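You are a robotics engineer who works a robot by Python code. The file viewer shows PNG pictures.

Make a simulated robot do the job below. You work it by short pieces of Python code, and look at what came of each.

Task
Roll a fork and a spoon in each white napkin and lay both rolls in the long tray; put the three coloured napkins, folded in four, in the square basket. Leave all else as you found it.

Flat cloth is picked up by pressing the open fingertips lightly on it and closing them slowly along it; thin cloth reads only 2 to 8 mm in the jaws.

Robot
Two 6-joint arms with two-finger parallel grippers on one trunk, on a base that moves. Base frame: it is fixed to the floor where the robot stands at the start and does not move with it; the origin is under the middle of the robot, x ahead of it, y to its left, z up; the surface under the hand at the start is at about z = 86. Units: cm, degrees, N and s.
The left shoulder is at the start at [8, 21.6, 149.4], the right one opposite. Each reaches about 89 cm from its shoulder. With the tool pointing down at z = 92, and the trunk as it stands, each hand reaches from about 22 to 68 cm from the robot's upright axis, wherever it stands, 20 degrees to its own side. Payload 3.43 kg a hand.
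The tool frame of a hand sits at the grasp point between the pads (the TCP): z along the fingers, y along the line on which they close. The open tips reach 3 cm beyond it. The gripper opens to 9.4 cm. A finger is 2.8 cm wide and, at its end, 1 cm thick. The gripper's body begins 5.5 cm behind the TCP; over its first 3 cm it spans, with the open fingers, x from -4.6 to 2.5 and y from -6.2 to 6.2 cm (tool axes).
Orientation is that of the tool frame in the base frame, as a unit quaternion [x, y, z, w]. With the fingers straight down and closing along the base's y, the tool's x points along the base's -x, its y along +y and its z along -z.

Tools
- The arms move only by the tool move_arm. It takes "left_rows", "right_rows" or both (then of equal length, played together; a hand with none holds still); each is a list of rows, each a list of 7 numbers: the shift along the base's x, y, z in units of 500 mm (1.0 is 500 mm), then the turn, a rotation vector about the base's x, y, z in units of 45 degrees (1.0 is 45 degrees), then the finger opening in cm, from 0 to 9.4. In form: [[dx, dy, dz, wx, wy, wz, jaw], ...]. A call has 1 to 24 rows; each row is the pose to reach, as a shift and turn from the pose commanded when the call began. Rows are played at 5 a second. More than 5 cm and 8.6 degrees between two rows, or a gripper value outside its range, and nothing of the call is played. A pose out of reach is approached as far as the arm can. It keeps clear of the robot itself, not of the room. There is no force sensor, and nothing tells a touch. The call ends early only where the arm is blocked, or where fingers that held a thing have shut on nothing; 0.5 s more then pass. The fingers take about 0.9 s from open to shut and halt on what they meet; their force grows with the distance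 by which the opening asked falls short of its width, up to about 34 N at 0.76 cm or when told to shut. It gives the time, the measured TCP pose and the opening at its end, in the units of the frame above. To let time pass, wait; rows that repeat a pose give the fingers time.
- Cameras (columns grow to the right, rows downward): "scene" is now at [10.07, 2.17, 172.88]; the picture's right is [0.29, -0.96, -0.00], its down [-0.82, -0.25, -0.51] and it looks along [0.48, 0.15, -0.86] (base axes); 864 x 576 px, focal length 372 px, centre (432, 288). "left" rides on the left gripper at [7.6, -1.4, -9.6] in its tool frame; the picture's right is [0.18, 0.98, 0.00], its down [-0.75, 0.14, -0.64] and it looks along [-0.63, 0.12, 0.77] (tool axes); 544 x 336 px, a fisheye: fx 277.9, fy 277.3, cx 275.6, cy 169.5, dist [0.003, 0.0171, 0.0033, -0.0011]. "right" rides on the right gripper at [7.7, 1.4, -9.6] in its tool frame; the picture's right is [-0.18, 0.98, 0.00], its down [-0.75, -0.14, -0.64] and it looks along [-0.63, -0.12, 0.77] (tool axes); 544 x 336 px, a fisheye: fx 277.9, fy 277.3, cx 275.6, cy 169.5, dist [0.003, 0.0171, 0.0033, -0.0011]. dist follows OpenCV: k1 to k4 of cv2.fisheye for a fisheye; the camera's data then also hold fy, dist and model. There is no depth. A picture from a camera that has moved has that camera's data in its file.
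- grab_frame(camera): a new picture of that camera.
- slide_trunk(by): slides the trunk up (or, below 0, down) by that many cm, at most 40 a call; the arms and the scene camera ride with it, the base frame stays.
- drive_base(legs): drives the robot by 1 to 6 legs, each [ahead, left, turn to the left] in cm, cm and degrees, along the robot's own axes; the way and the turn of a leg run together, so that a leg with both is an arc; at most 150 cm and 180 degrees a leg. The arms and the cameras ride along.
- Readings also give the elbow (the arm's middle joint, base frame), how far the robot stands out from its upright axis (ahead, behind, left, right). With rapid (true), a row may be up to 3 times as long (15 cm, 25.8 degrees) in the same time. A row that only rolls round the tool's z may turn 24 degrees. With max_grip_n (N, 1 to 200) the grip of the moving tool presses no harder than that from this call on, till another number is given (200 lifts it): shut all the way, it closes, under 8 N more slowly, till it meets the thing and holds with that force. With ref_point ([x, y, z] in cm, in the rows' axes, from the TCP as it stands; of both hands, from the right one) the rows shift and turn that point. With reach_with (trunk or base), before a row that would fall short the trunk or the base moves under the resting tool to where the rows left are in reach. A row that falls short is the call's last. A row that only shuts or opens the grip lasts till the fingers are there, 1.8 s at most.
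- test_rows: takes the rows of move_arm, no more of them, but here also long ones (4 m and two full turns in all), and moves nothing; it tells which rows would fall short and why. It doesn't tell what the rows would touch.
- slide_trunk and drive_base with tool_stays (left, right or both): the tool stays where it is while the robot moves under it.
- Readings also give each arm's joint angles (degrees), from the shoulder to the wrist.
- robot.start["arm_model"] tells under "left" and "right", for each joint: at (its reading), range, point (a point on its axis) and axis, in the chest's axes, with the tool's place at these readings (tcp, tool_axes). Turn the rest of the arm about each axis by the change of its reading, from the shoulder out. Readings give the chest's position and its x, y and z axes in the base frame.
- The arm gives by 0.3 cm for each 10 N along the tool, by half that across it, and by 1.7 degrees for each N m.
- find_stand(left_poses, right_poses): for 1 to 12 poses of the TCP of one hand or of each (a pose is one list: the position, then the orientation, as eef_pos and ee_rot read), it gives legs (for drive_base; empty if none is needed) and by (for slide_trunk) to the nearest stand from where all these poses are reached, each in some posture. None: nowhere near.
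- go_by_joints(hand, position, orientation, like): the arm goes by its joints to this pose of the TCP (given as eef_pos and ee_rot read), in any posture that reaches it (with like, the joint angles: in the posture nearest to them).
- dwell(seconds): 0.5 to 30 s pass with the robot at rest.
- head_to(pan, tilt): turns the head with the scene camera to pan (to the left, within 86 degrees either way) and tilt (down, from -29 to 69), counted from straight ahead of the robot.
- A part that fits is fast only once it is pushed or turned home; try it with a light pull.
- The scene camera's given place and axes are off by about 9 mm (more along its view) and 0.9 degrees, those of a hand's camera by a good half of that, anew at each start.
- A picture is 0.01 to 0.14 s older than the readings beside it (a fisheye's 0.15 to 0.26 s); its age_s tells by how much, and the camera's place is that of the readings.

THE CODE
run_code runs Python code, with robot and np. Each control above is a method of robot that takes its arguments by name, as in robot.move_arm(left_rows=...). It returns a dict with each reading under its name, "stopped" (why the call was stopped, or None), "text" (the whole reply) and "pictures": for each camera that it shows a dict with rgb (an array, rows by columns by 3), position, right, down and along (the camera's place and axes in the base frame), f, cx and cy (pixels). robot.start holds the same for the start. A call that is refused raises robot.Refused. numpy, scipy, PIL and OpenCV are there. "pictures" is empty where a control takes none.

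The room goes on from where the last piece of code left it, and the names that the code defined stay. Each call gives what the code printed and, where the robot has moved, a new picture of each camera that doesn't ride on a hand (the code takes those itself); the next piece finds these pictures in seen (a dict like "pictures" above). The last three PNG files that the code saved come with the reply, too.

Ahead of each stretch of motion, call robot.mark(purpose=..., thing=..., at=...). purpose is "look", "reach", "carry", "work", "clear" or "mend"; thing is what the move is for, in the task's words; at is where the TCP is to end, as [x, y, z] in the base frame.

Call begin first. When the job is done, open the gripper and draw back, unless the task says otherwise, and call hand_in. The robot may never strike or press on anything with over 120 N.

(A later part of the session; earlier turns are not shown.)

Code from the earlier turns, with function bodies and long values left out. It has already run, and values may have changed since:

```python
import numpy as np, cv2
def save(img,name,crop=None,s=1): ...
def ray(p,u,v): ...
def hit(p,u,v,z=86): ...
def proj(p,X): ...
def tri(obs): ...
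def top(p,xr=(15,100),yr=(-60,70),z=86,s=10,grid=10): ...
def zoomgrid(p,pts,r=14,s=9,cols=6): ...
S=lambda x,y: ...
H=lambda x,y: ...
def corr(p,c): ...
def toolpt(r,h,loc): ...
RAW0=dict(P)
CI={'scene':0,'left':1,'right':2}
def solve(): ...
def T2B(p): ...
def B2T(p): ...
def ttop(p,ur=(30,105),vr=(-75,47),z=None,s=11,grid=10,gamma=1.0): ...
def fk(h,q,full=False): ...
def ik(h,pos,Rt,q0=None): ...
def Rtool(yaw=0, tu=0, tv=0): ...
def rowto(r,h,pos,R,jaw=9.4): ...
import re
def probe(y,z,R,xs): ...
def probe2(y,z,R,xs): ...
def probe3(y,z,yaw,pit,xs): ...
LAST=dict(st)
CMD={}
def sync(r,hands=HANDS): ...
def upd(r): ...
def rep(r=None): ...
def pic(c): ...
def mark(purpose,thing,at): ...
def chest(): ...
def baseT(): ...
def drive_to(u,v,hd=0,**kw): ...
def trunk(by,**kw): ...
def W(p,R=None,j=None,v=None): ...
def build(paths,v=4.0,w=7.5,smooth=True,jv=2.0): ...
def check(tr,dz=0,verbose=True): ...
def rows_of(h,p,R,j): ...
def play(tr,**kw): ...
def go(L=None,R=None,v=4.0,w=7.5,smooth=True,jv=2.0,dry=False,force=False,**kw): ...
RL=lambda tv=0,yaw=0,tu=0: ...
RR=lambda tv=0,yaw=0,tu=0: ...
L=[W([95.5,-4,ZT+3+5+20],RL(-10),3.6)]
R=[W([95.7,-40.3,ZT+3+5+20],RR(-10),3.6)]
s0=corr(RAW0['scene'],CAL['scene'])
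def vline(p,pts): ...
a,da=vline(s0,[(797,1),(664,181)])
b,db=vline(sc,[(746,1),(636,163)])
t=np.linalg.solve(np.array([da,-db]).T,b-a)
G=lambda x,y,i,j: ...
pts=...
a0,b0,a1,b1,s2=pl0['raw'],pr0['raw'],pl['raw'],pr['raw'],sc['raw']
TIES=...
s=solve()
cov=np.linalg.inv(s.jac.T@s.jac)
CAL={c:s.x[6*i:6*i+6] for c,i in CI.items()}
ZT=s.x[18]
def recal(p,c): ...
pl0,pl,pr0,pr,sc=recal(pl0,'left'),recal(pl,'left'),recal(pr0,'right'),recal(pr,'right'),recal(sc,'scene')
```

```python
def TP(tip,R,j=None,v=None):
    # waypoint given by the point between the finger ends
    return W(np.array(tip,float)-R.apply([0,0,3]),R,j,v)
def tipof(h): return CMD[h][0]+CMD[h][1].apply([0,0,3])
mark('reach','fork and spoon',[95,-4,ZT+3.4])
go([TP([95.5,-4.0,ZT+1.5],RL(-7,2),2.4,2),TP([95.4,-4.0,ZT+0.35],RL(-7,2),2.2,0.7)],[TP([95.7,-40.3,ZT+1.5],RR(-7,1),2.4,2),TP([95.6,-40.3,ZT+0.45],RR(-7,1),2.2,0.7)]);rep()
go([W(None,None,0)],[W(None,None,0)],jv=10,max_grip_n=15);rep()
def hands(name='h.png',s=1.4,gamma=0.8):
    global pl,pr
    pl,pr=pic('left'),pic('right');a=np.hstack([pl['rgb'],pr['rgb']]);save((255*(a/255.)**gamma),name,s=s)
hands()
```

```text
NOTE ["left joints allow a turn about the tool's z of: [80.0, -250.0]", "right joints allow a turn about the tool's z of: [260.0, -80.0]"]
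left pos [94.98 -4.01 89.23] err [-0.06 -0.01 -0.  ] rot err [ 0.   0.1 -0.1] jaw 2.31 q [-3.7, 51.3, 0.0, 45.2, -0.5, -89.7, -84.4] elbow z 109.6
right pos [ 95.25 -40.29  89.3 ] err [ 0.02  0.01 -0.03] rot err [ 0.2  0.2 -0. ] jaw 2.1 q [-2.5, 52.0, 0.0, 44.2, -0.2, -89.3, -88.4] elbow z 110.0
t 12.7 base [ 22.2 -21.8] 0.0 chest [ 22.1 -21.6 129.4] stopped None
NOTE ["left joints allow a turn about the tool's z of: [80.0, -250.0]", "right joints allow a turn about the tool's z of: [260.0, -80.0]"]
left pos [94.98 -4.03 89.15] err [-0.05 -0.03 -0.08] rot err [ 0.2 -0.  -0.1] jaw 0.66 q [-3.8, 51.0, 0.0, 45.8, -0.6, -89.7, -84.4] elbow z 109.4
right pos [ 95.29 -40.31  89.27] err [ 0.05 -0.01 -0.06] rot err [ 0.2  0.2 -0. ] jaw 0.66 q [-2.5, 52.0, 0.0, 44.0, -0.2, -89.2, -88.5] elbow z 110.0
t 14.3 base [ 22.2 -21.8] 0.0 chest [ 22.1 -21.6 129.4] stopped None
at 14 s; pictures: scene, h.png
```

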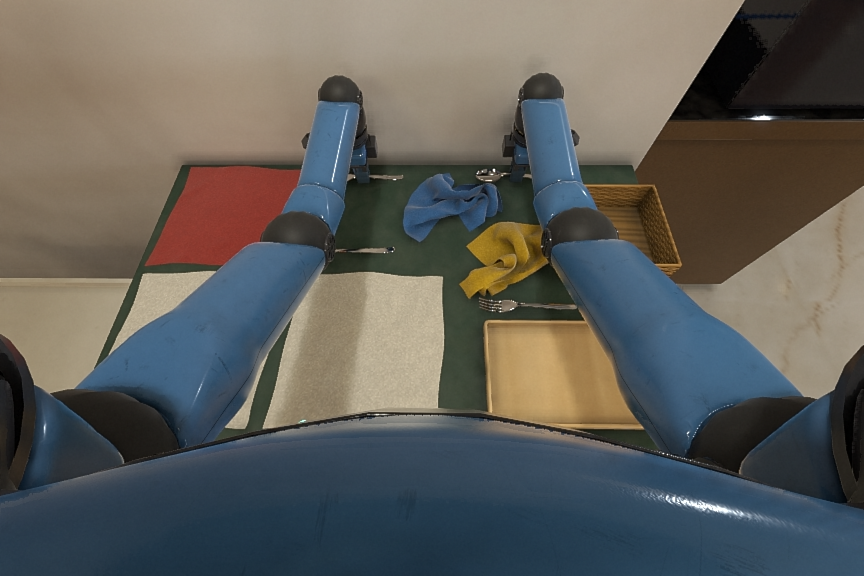

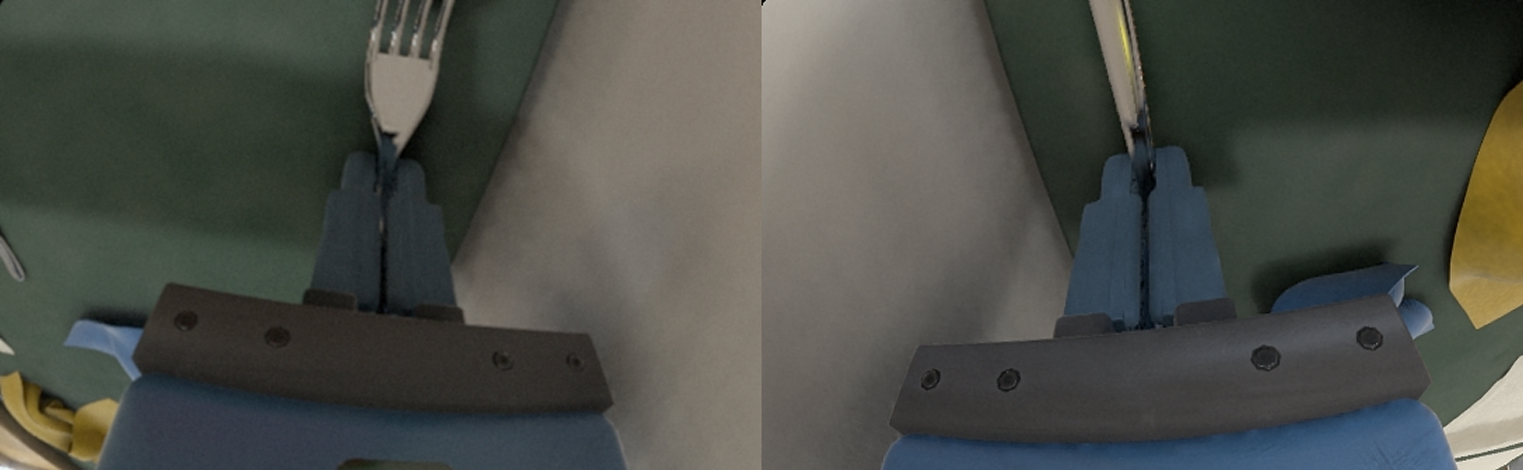

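```python
s0=corr(RAW0['scene'],CAL['scene'])
a=np.asarray(s0['rgb']);save(255*(a/255.)**0.9,'s.png',(130,230,400,430),5)
save(pl0,'h.png',s=2);save(255*(np.asarray(pr0['rgb'])/255.)**0.7,'t.png',s=2)
print(tri([(s0,200,259),(sc,60,279)]))
for p,px in ((s0,(200,259.5)),(sc,(60,279))):
    print(B2T(p['position']).round(1),B2T(ray(p,*px)/-ray(p,*px)[2]).round(3))
```

```text
(array([ 56.50024154, 109.3706304 ,  57.76889293]), [0.74, 0.74])
[  9.4  -0.9 173.8] [ 0.644  0.79  -1.   ]
[ 31.2 -21.8 153.6] [ 0.537  1.164 -1.   ]
at 14 s; pictures: s.png, h.png, t.png
```

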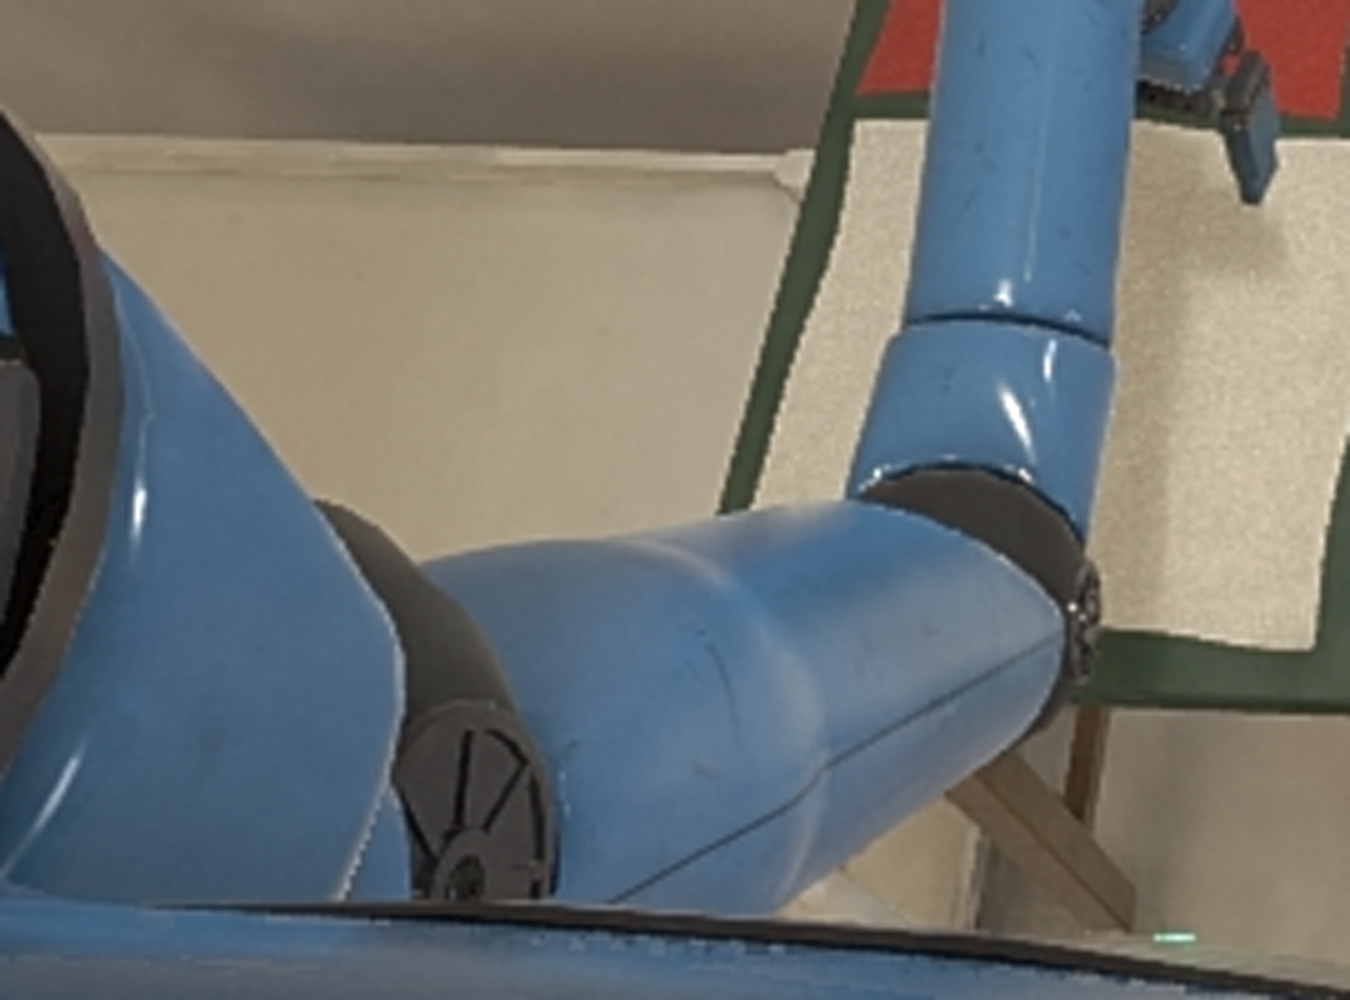

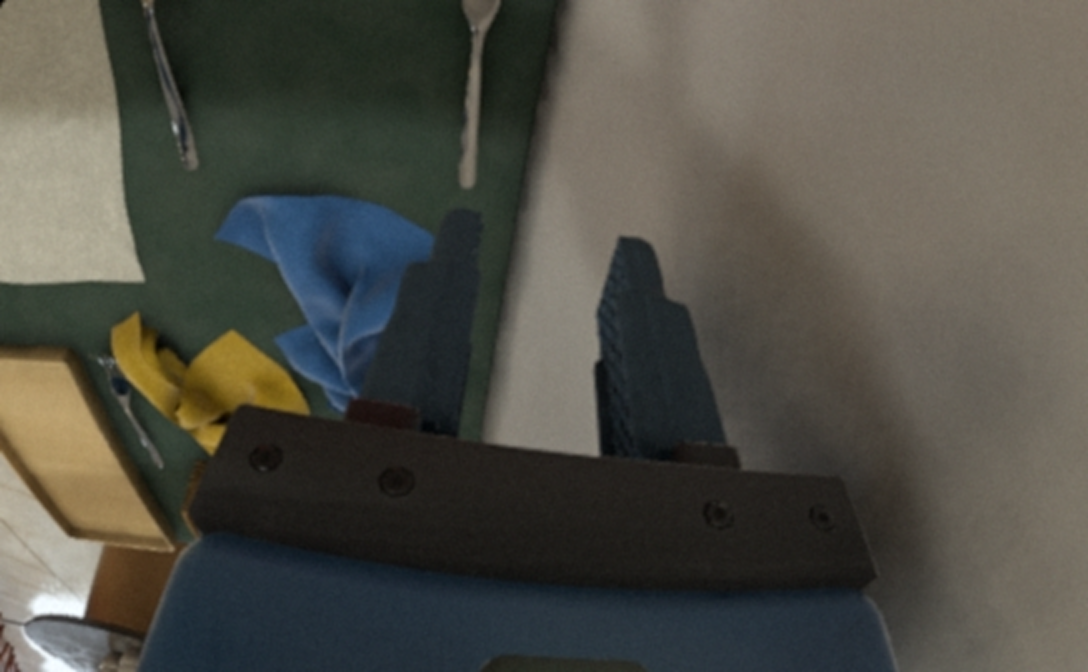

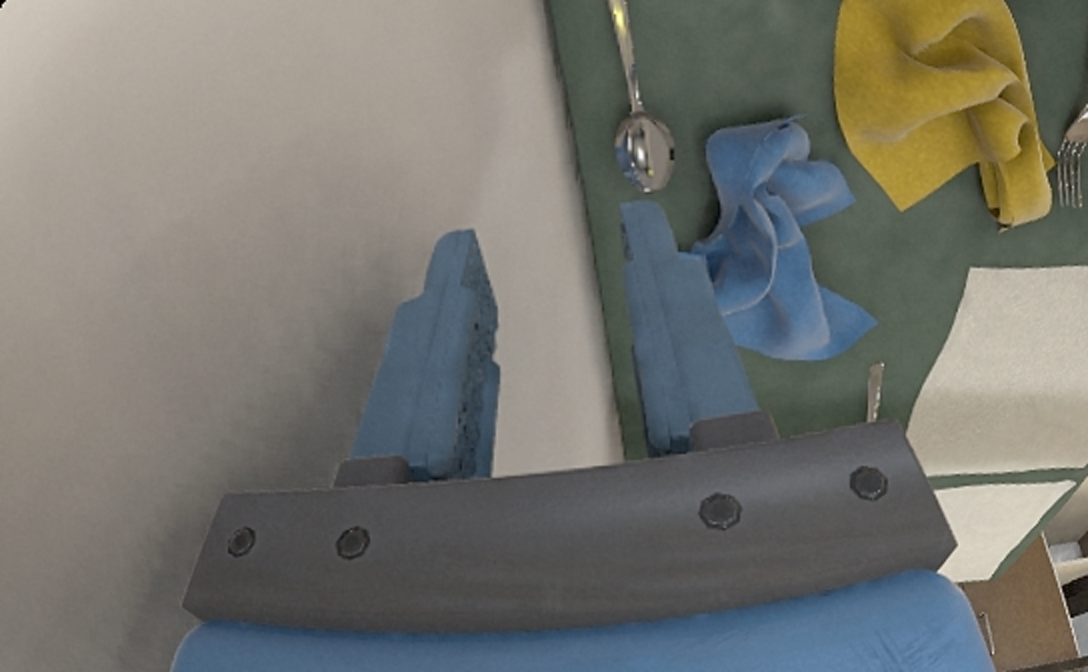

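```python
mark('carry','fork and spoon',[85,10,101.2])
trunk(12);rep()
if LAST['left_opening']>0.4 and LAST['right_opening']>0.4:
    drive_to(12,-7.8,0);rep()
hands()
sc=pic('scene');save(ttop(sc),'s.png')
```

```text
left pos [ 95.04  -4.04 101.01] err [0. 0. 0.] rot err [0. 0. 0.] jaw 0.66 q [-3.8, 51.0, 0.0, 45.5, -0.6, -89.5, -84.4] elbow z 121.5
right pos [ 95.31 -40.32 101.14] err [0. 0. 0.] rot err [0. 0. 0.] jaw 0.66 q [-2.5, 51.9, 0.0, 44.1, -0.2, -89.1, -88.5] elbow z 122.0
t 16.3 base [ 22.2 -21.8] 0.0 chest [ 22.2 -21.6 141.4] stopped None
left pos [ 84.53   9.8  101.19] err [0. 0. 0.] rot err [0. 0. 0.] jaw 0.66 q [-3.7, 51.2, 0.0, 45.3, -0.4, -89.7, -84.4] elbow z 121.6
right pos [ 84.88 -26.48 101.32] err [0. 0. 0.] rot err [0. 0. 0.] jaw 0.66 q [-2.5, 51.9, 0.0, 44.1, -0.2, -89.2, -88.5] elbow z 122.0
t 18.5 base [11.8 -7.9] 0.0 chest [ 11.7  -7.8 141.4] stopped None
at 19 s; pictures: scene, h.png, s.png
```

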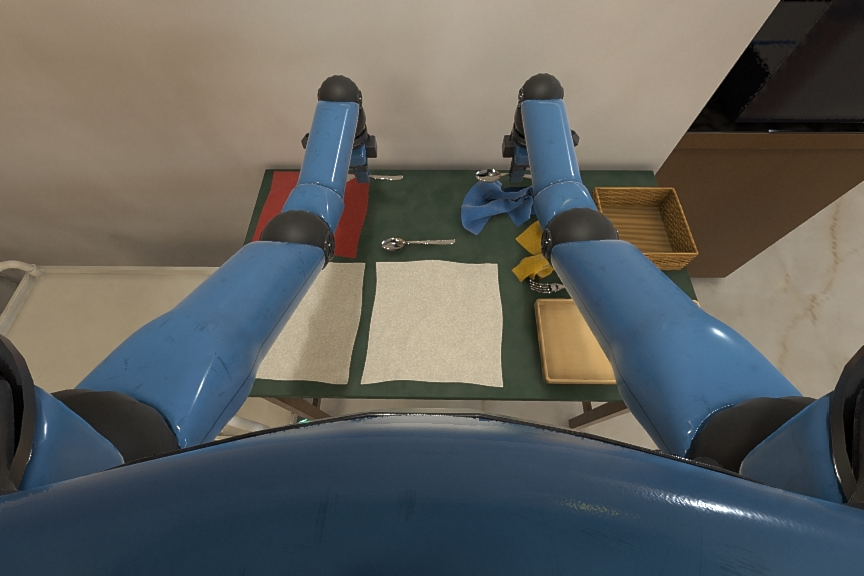

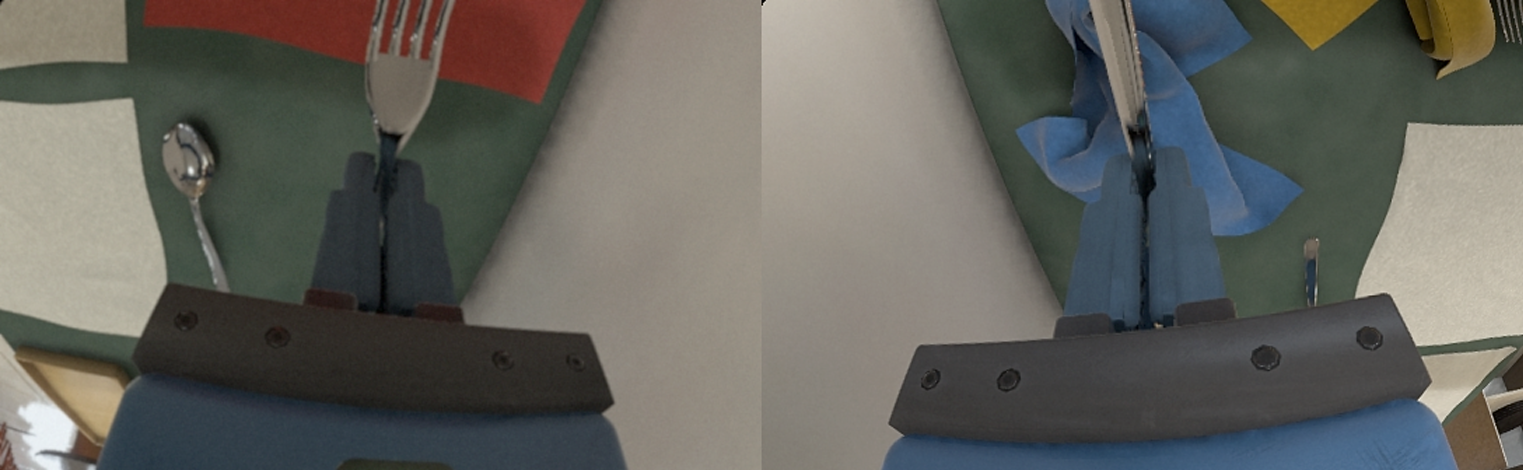

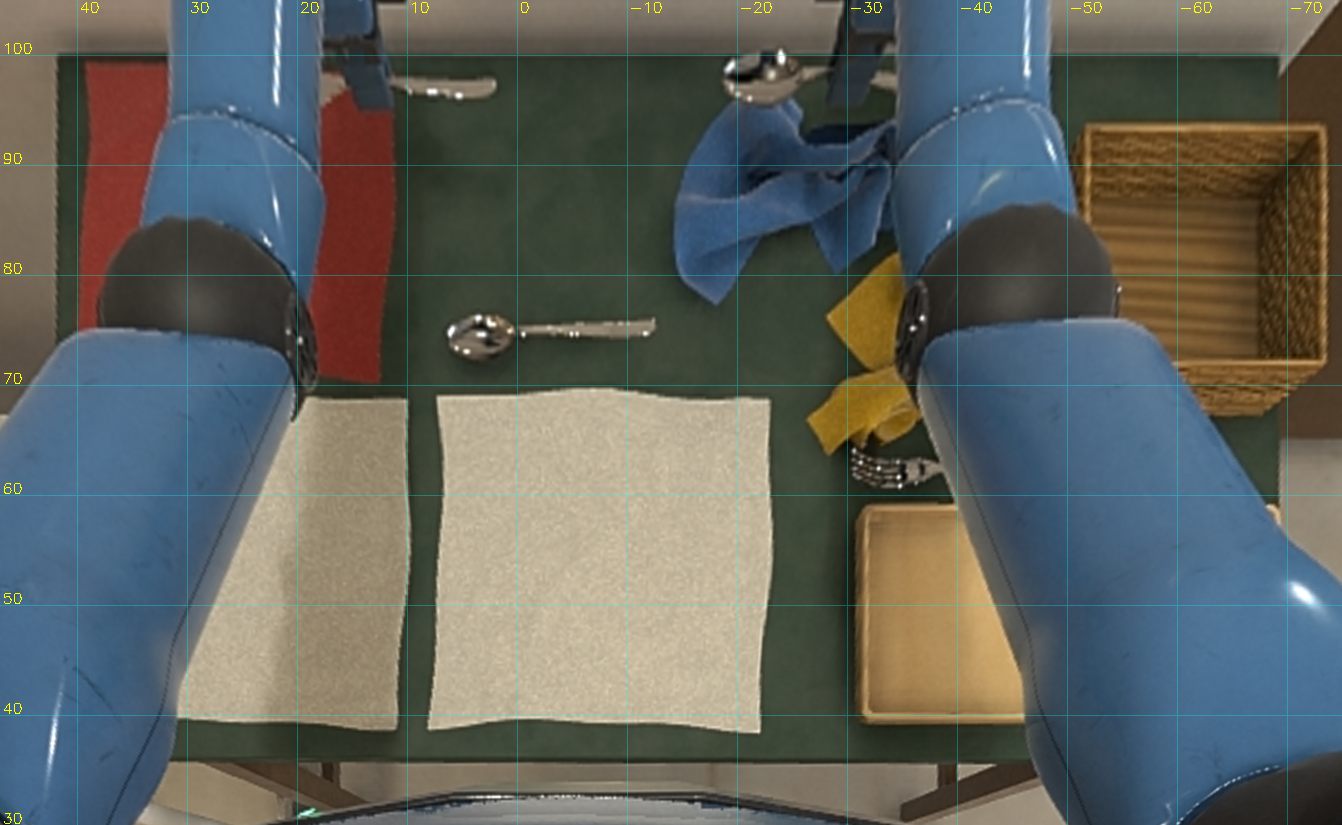

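```python
import builtins
def play(tr,**kw):
    N=len(next(iter(tr.values()))[0]);nc=int(np.ceil(N/24));b=np.linspace(0,N,nc+1).round().astype(int)
    for a,e in zip(b[:-1],b[1:]):
        r=robot.move_arm(**{h+'_rows':rows_of(h,p[a:e],R[a:e],j[a:e]) for h,(p,R,j) in tr.items()},**kw);upd(r)
        for h,(p,R,j) in tr.items(): CMD[h]=[p[e-1].copy(),R[e-1],float(j[e-1])]
        extra=[l for l in r['text'].split('\n') if not re.match(r'(time|left_|right_|trunk travel|robot x|stands out|chest |head pan|left joints allow|right joints allow)',l)]
        if extra: print('NOTE',extra)
        if r['stopped'] or any(np.linalg.norm(B2T(r[h+'_eef_pos'])-CMD[h][0])>1.5 for h in tr):
            rep();sync(r,list(tr));raise RuntimeError('stopped: %s'%r['stopped'])
    return r
mark('carry','spoon',[60.2,-7.7,ZT+3.7])
go([TP([68,11,ZT+9],RL(-7,2)),TP([62,12,ZT+7],RL(-7,2)),TP([61,12,ZT+6.5],RL(-7,2))],
   [TP([66,-12,ZT+9],RR(-7,1)),TP([60.6,-7.7,ZT+2.5],RR(-7,1),None,3),TP([60.6,-7.7,ZT+0.75],RR(-7,1),None,1.0)]);rep()
go(None,[W(None,None,2.2)],jv=10);rep()
hands()
mark('clear','spoon',[66,-25,ZT+10])
go([W(None),W(None),TP([60.6,-3,ZT+6],RL(-7,2))],[TP([60.6,-7.9,ZT+4],RR(-7,1),2.4,2.5),TP([61,-13,ZT+7],RR(-5,1)),TP([66,-25,ZT+7],RR(0,0),4)]);rep()
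hands('h2.png')
sc=pic('scene');save(np.hstack([ttop(p,(52,78),(-25,10),s=20,grid=5,z=ZT+0.8) for p in (sc,pr)]),'t.png')
```

```text
left pos [60.77 11.82 95.39] err [ 0.14 -0.18  0.01] rot err [-0.1  0.2  0. ] jaw 0.66 q [-2.7, 7.2, 0.0, 107.5, -0.3, -107.8, -85.5] elbow z 105.9
right pos [60.33 -7.85 89.58] err [ 0.1  -0.15 -0.05] rot err [ 0.1  0.1 -0. ] jaw 0.66 q [-29.5, 13.4, 0.0, 88.6, -3.3, -95.9, -61.9] elbow z 107.0
t 21.9 base [11.9 -8. ] 0.0 chest [ 11.8  -8.  141.4] stopped None
left pos [60.76 11.82 95.4 ] err [ 0.13 -0.18  0.02] rot err [-0.1  0.2  0. ] jaw 0.66 q [-2.7, 7.2, 0.0, 107.5, -0.3, -107.8, -85.5] elbow z 105.9
right pos [60.35 -7.85 89.66] err [ 0.12 -0.15  0.03] rot err [ 0.1  0.1 -0. ] jaw 2.16 q [-29.5, 13.4, 0.0, 88.6, -3.2, -96.0, -62.0] elbow z 107.0
t 22.6 base [11.9 -8. ] 0.0 chest [ 11.8  -8.  141.4] stopped None
left pos [60.29 -3.13 94.85] err [ 0.06 -0.13 -0.03] rot err [0.  0.1 0. ] jaw 0.66 q [-23.8, 11.4, 0.0, 100.8, -2.9, -106.0, -65.2] elbow z 106.6
right pos [ 66.06 -25.16  95.9 ] err [ 0.06 -0.16 -0.  ] rot err [ 0.1  0.1 -0.3] jaw 4.05 q [-5.3, 19.4, 0.0, 91.7, 0.1, -111.1, -84.3] elbow z 108.5
t 24.8 base [11.9 -8. ] 0.0 chest [ 11.8  -8.  141.4] stopped None
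at 25 s; pictures: scene, h.png, h2.png, t.png
```

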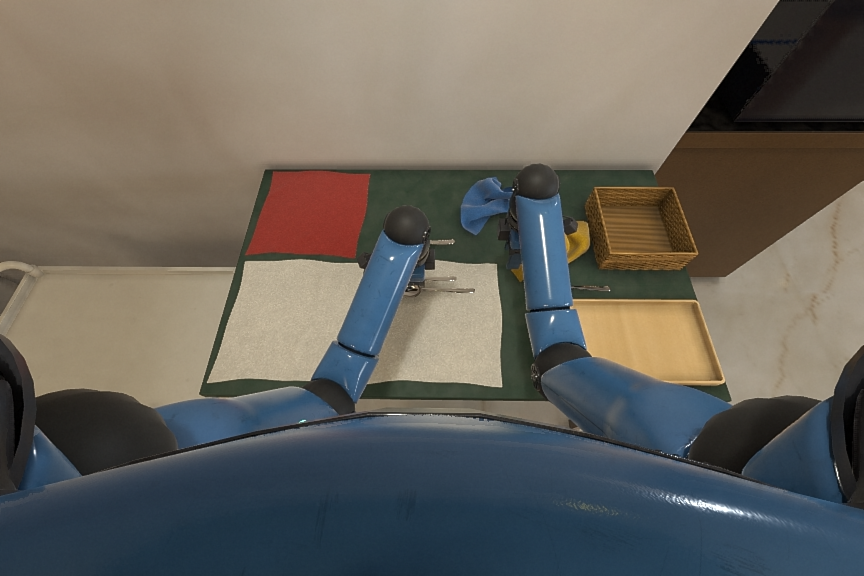

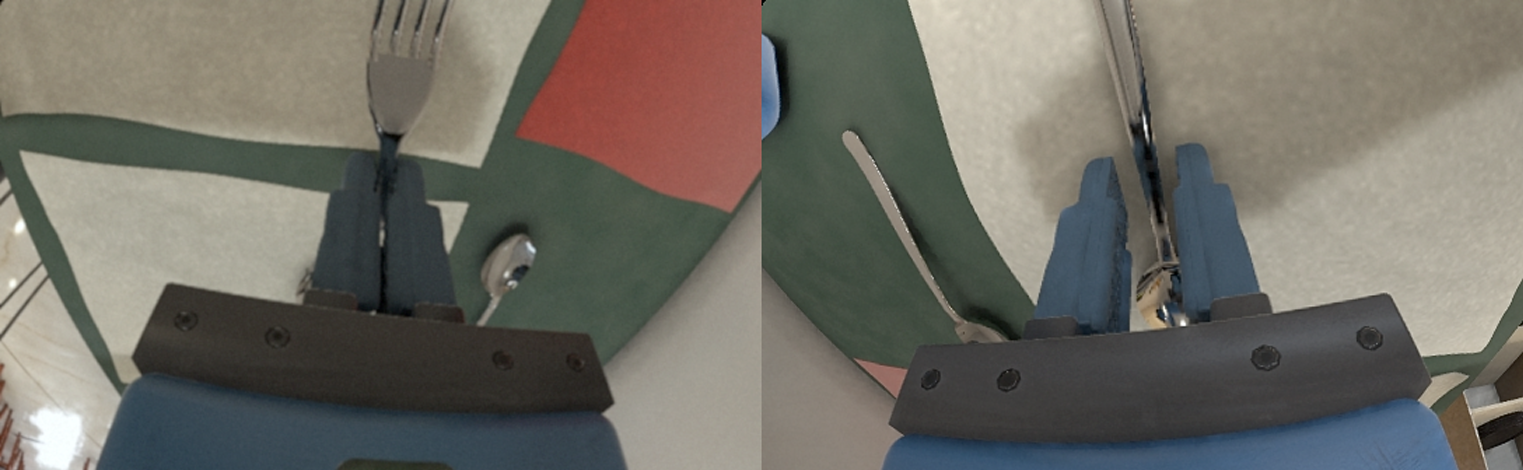

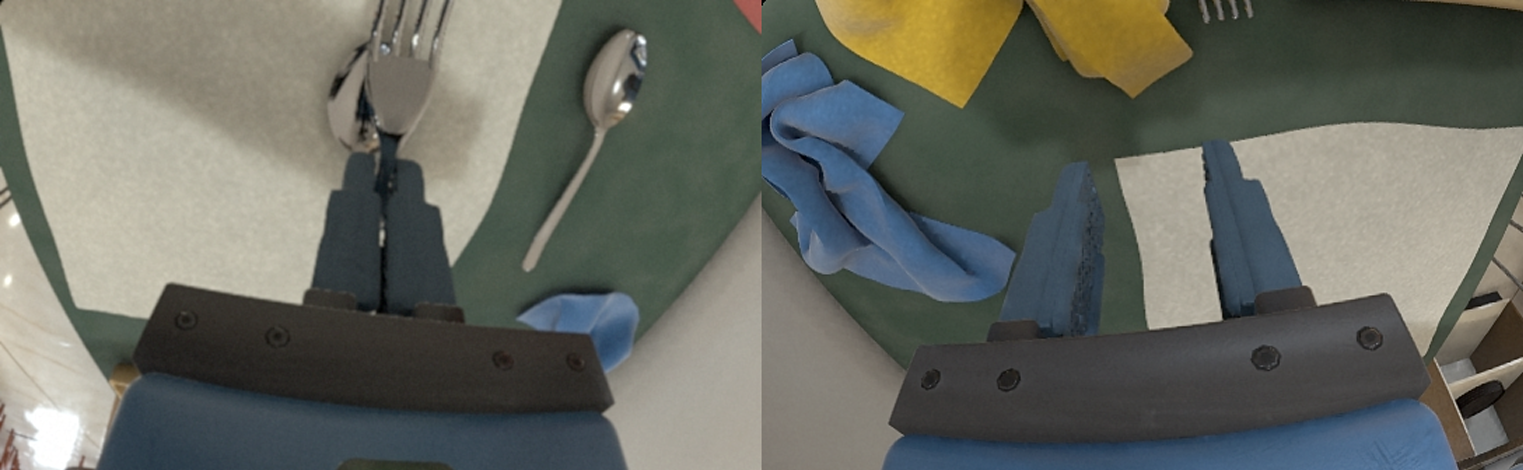

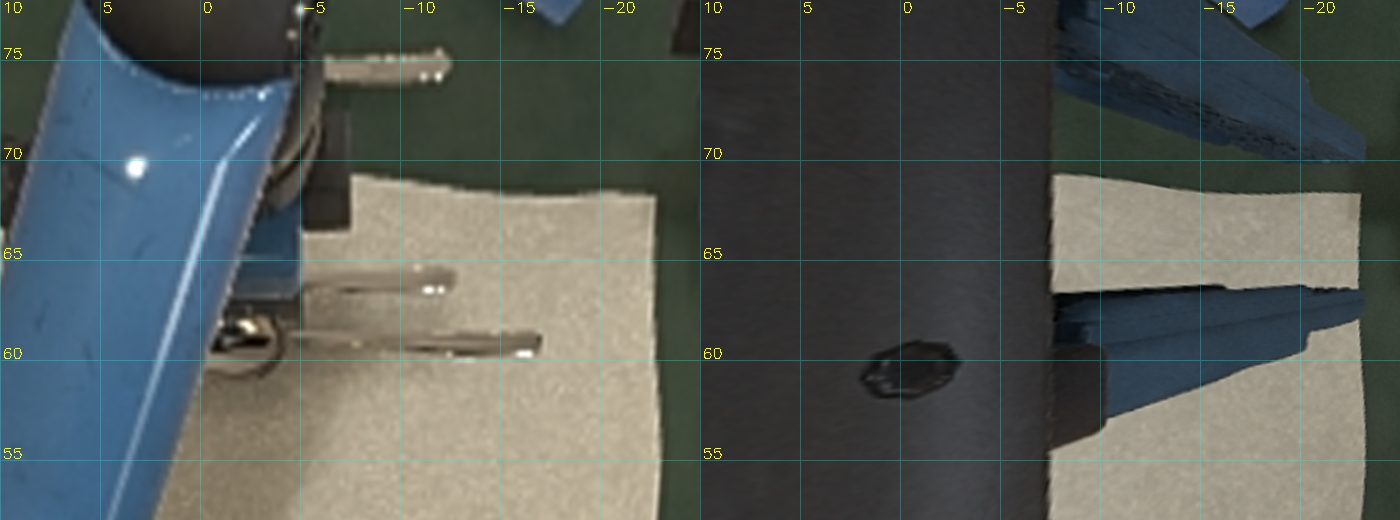

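```python
mark('carry','fork',[61,-8,ZT+5.4])
go([TP([61.1,-7.8,ZT+4],RL(-7,5)),TP([61.15,-7.9,ZT+2.45],RL(-7,5),None,1.0)]);
go([W(None,None,2.0)],jv=10);rep()
hands()
mark('reach','white napkin',[67,-0.3,ZT+8])
go([TP([61.3,-7.5,ZT+5],RL(-5,4),2.4,2.5),TP([66.5,-0.3,ZT+5],RL(0),4.5)],[W(None),TP([66.5,-15.3,ZT+5],RR(0),4.5)]);rep()
hands('h2.png')
sc=pic('scene');save(np.hstack([ttop(p,(52,78),(-25,10),s=20,grid=5,z=ZT+0.8) for p in (sc,pr)]),'t.png')
```

```text
left pos [60.87 -8.03 91.35] err [ 0.09 -0.13  0.02] rot err [-0.2  0.1 -0.1] jaw 1.98 q [-29.2, 14.5, 0.0, 90.3, -3.2, -98.6, -56.6] elbow z 107.2
right pos [ 66.04 -25.15  95.88] err [ 0.04 -0.15 -0.02] rot err [ 0.1  0.1 -0.3] jaw 4.05 q [-5.3, 19.4, 0.0, 91.7, 0.1, -111.1, -84.3] elbow z 108.5
t 26.6 base [11.9 -8. ] 0.0 chest [ 11.8  -8.  141.4] stopped None
left pos [66.61 -0.43 93.85] err [ 0.11 -0.13 -0.05] rot err [ 0.1  0.1 -0.1] jaw 4.5 q [-16.7, 22.6, 0.0, 83.0, 0.0, -105.7, -73.5] elbow z 109.4
right pos [ 66.56 -15.39  93.87] err [ 0.06 -0.09 -0.03] rot err [ 0.   0.  -0.3] jaw 4.35 q [-16.8, 22.6, 0.0, 83.1, 0.0, -105.7, -72.9] elbow z 109.4
t 28.0 base [11.9 -8. ] 0.0 chest [ 11.8  -8.  141.4] stopped None
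at 28 s; pictures: scene, h.png, h2.png, t.png
```

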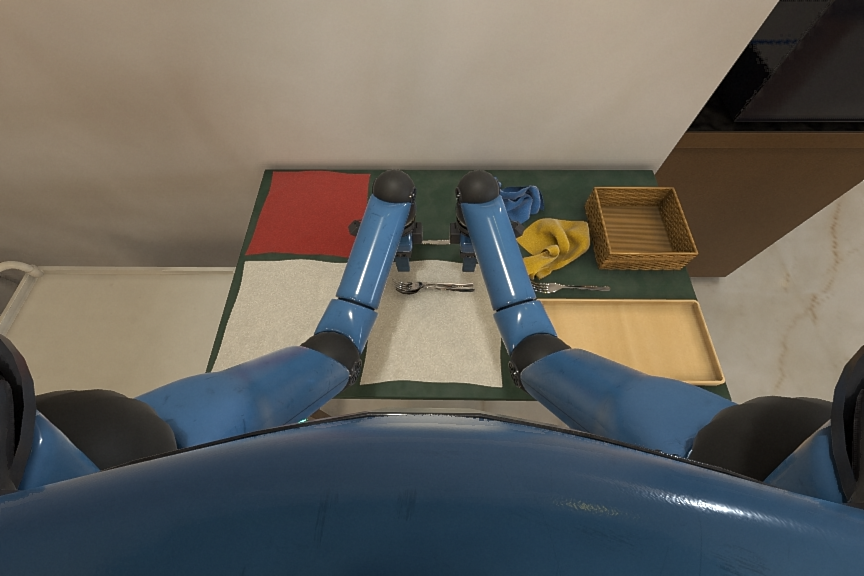

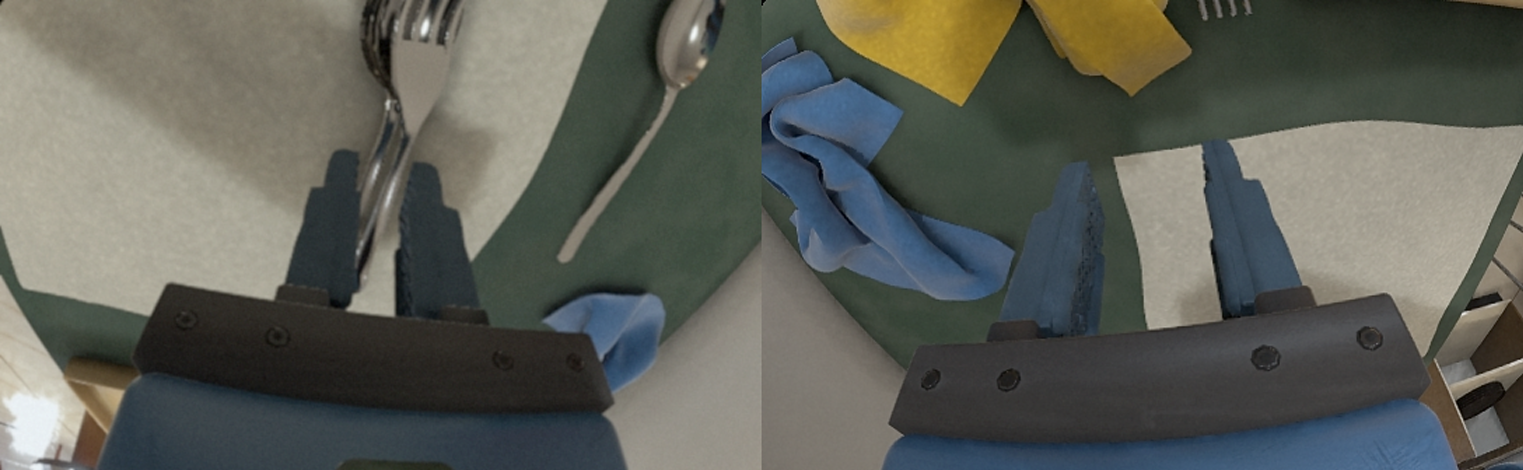

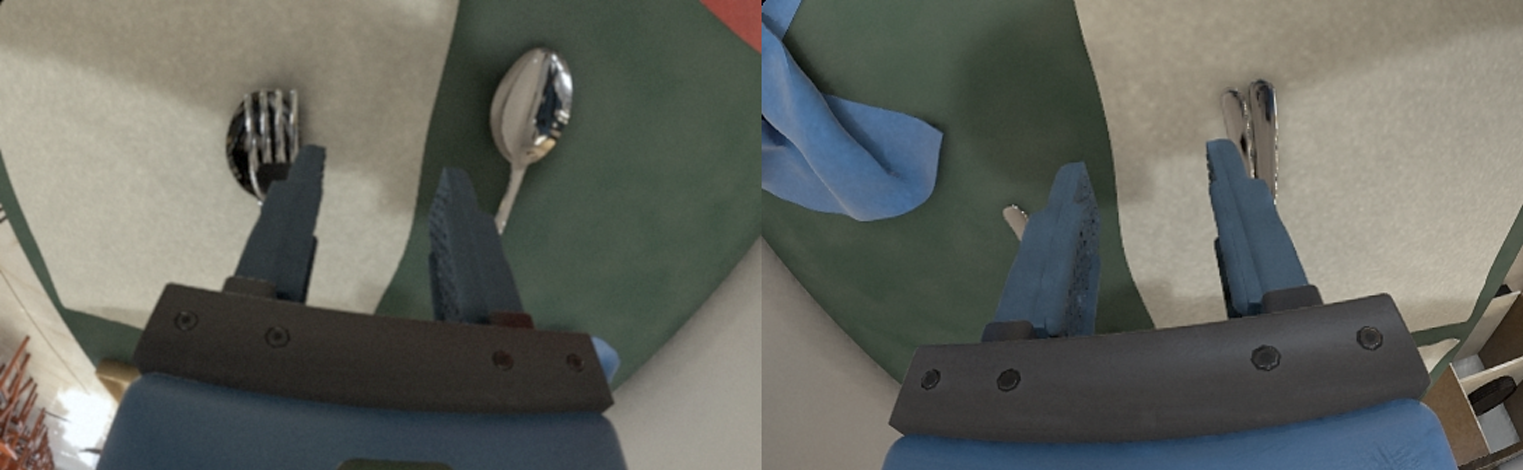

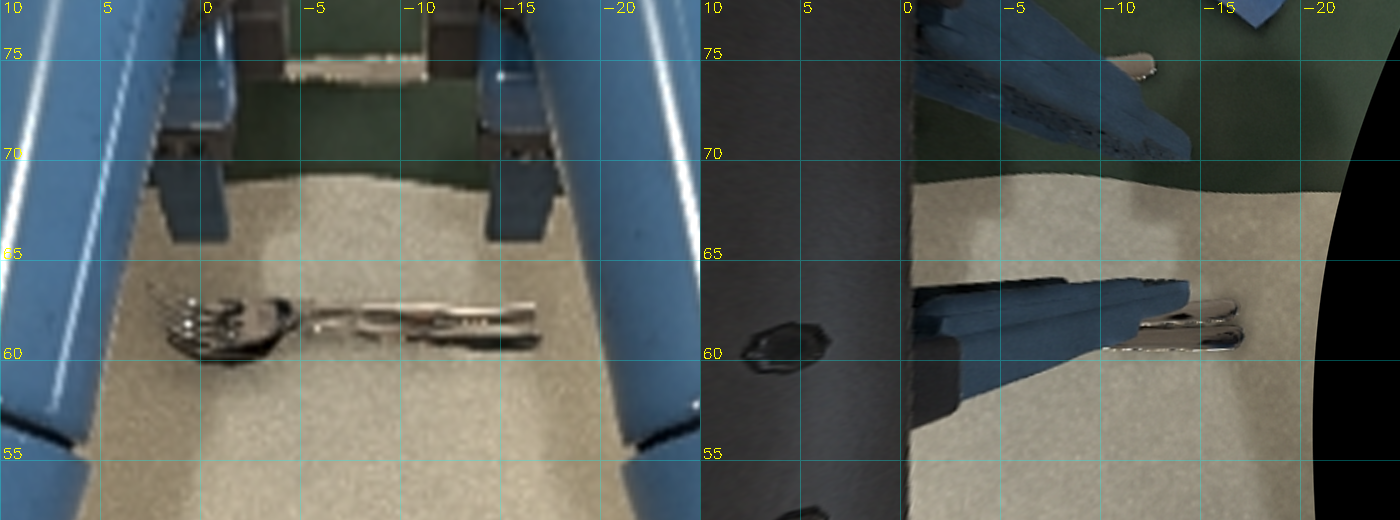

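```python
mark('reach','white napkin',[66.5,-0.3,ZT+3])
go([TP([66.5,-0.3,ZT+1.2],RL(0),3.5,2.5),TP([66.5,-0.3,ZT-0.05],RL(0),3.5,0.6)],[TP([66.4,-15.3,ZT+1.2],RR(0),3.5,2.5),TP([66.4,-15.3,ZT-0.05],RR(0),3.5,0.6)]);rep()
hands()
```

```text
left pos [66.59 -0.48 89.11] err [ 0.09 -0.18  0.26] rot err [ 0.1 -0.1 -0.1] jaw 3.42 q [-16.8, 22.0, 0.0, 75.2, -0.1, -97.2, -73.4] elbow z 109.2
right pos [ 66.5  -15.38  89.17] err [ 0.1  -0.08  0.32] rot err [-0.  -0.2 -0.3] jaw 3.54 q [-16.8, 21.9, 0.0, 75.6, 0.0, -97.4, -72.9] elbow z 109.2
t 29.8 base [11.9 -8. ] 0.0 chest [ 11.6  -8.  141.4] stopped None
at 30 s; pictures: scene, h.png
```

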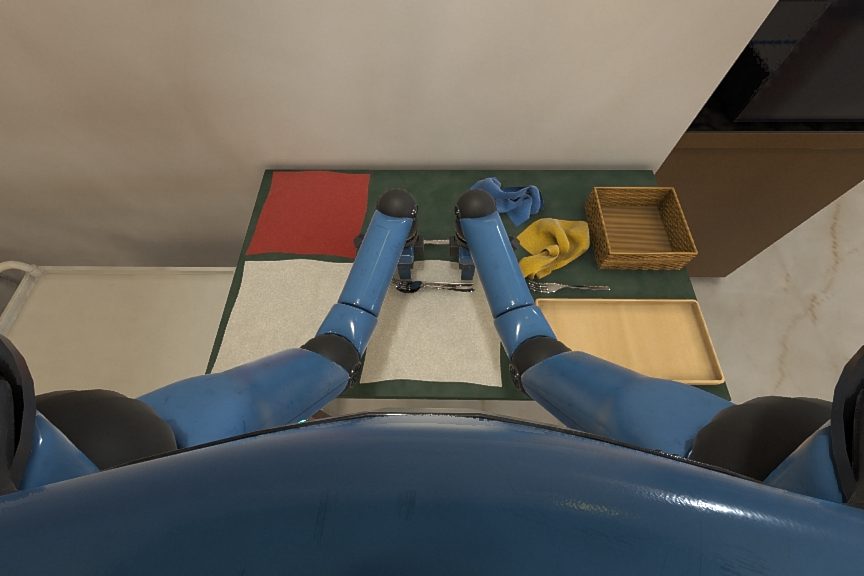

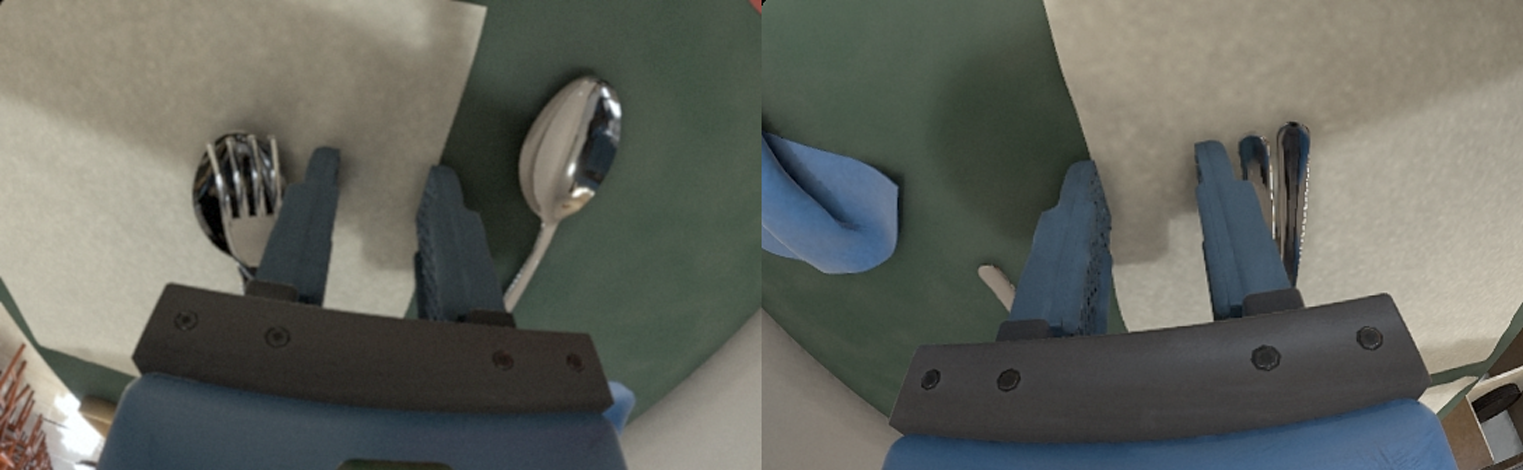

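```python
ZC=86.17
mark('work','white napkin',[66.5,-0.3,ZC+3])
go([TP([66.5,-0.3,ZC-0.17],RL(0),2.9),TP([66.5,-0.3,ZC-0.13],RL(0),0)],[TP([66.4,-15.3,ZC-0.15],RR(0),2.9),TP([66.4,-15.3,ZC-0.11],RR(0),0)],jv=0.6,smooth=False,max_grip_n=10);rep()
hands()
```

```text
left pos [66.53 -0.51 89.12] err [ 0.03 -0.21  0.08] rot err [-0.1 -0.1 -0.1] jaw 0.84 q [-16.8, 21.8, 0.0, 75.7, 0.0, -97.4, -73.4] elbow z 109.1
right pos [ 66.45 -15.4   89.19] err [ 0.05 -0.1   0.13] rot err [ 0.4 -0.1 -0.2] jaw 0.21 q [-16.6, 21.5, 0.0, 76.3, 0.4, -97.5, -73.1] elbow z 109.1
t 34.4 base [11.9 -8. ] 0.0 chest [ 11.7  -8.  141.4] stopped None
at 35 s; pictures: scene, h.png
```

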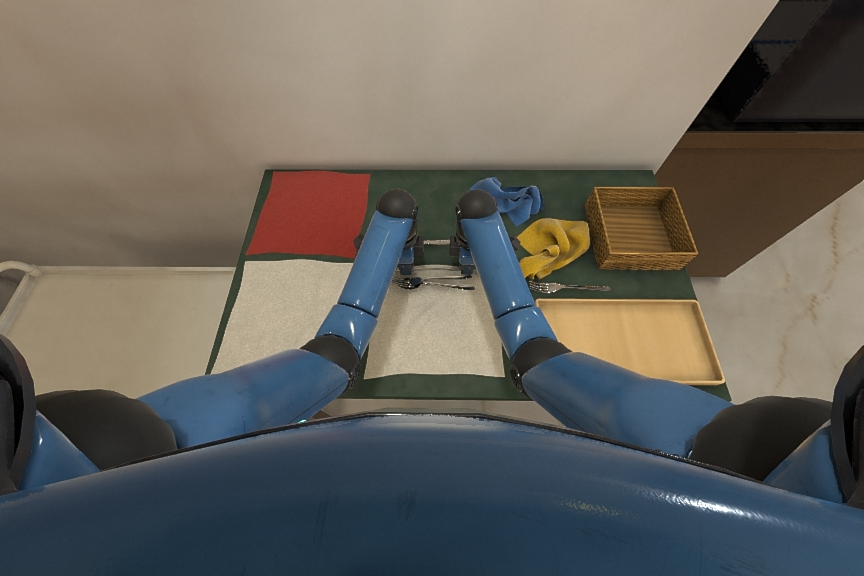

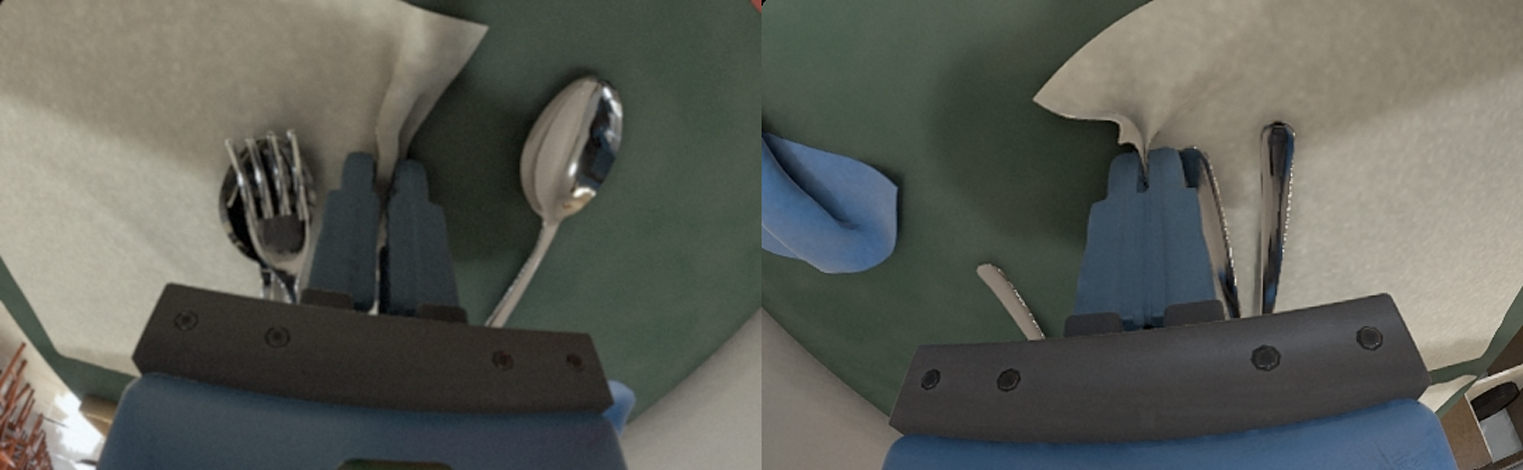

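```python
sc=pic('scene');save(sc,'s.png',(350,230,520,395),6)
save(np.hstack([ttop(p,(52,78),(-25,10),s=14,grid=5,z=ZT+0.8) for p in (pl,sc,pr)]),'t.png')
```

```text
at 35 s; pictures: s.png, t.png
```

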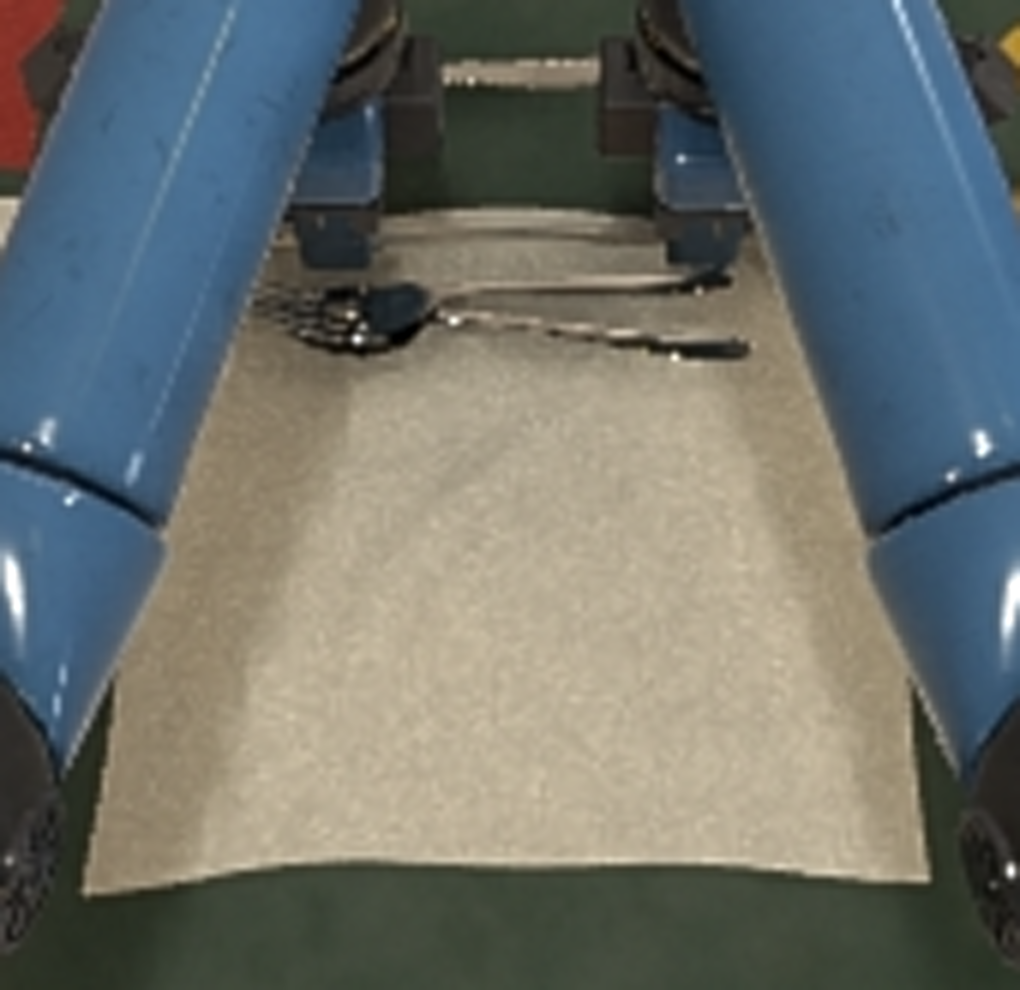

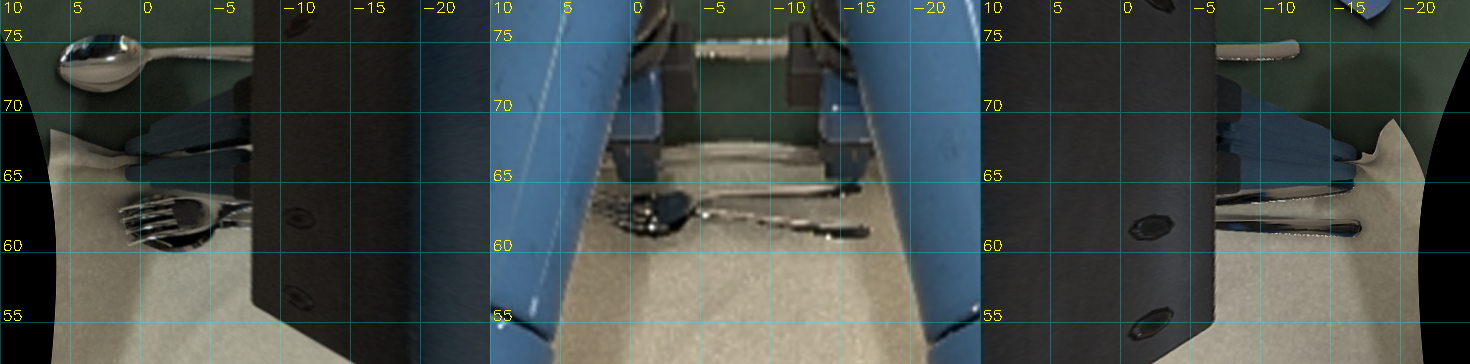

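```python
VL,VR=-0.3,-15.3
def both(wps,j=None,**kw):
    # wps: (u,z above table,tilt[,jaw[,speed]]) for both hands at VL, VR
    L=[];R=[]
    for w_ in wps:
        w_=list(w_)+[None]*(5-len(w_));u,z,t,jj,vv=w_
        f=lambda a,i:(a[i] if isinstance(a,(tuple,list)) else a)
        L.append(TP([f(u,0),VL,ZT+f(z,0)],RL(f(t,0)),f(jj,0),vv));R.append(TP([f(u,1),VR,ZT+f(z,1)],RR(f(t,1)),f(jj,1),vv))
    return go(L,R,**kw)
def look(crop=(350,220,520,400),s=5):
    global sc
    hands();sc=pic('scene');save(sc,'s.png',crop,s)
mark('work','white napkin',[63,VL,ZT+10.5])
both([(66.3,3,0),(65,6,-5),(63,7.3,-10)],v=1.3);rep();look()
```

```text
left pos [62.59 -0.43 96.08] err [ 0.11 -0.13 -0.08] rot err [ 0.1  0.1 -0.1] jaw 0.84 q [-19.7, 12.1, 0.0, 102.0, -3.4, -104.7, -71.6] elbow z 106.8
right pos [ 62.61 -15.41  96.14] err [ 0.13 -0.11 -0.02] rot err [ 0.3  0.3 -0.2] jaw 0.21 q [-19.6, 12.1, 0.0, 102.1, -3.0, -104.8, -71.2] elbow z 106.8
t 36.6 base [11.9 -8. ] 0.0 chest [ 11.9  -8.  141.4] stopped None
at 37 s; pictures: scene, h.png, s.png
```

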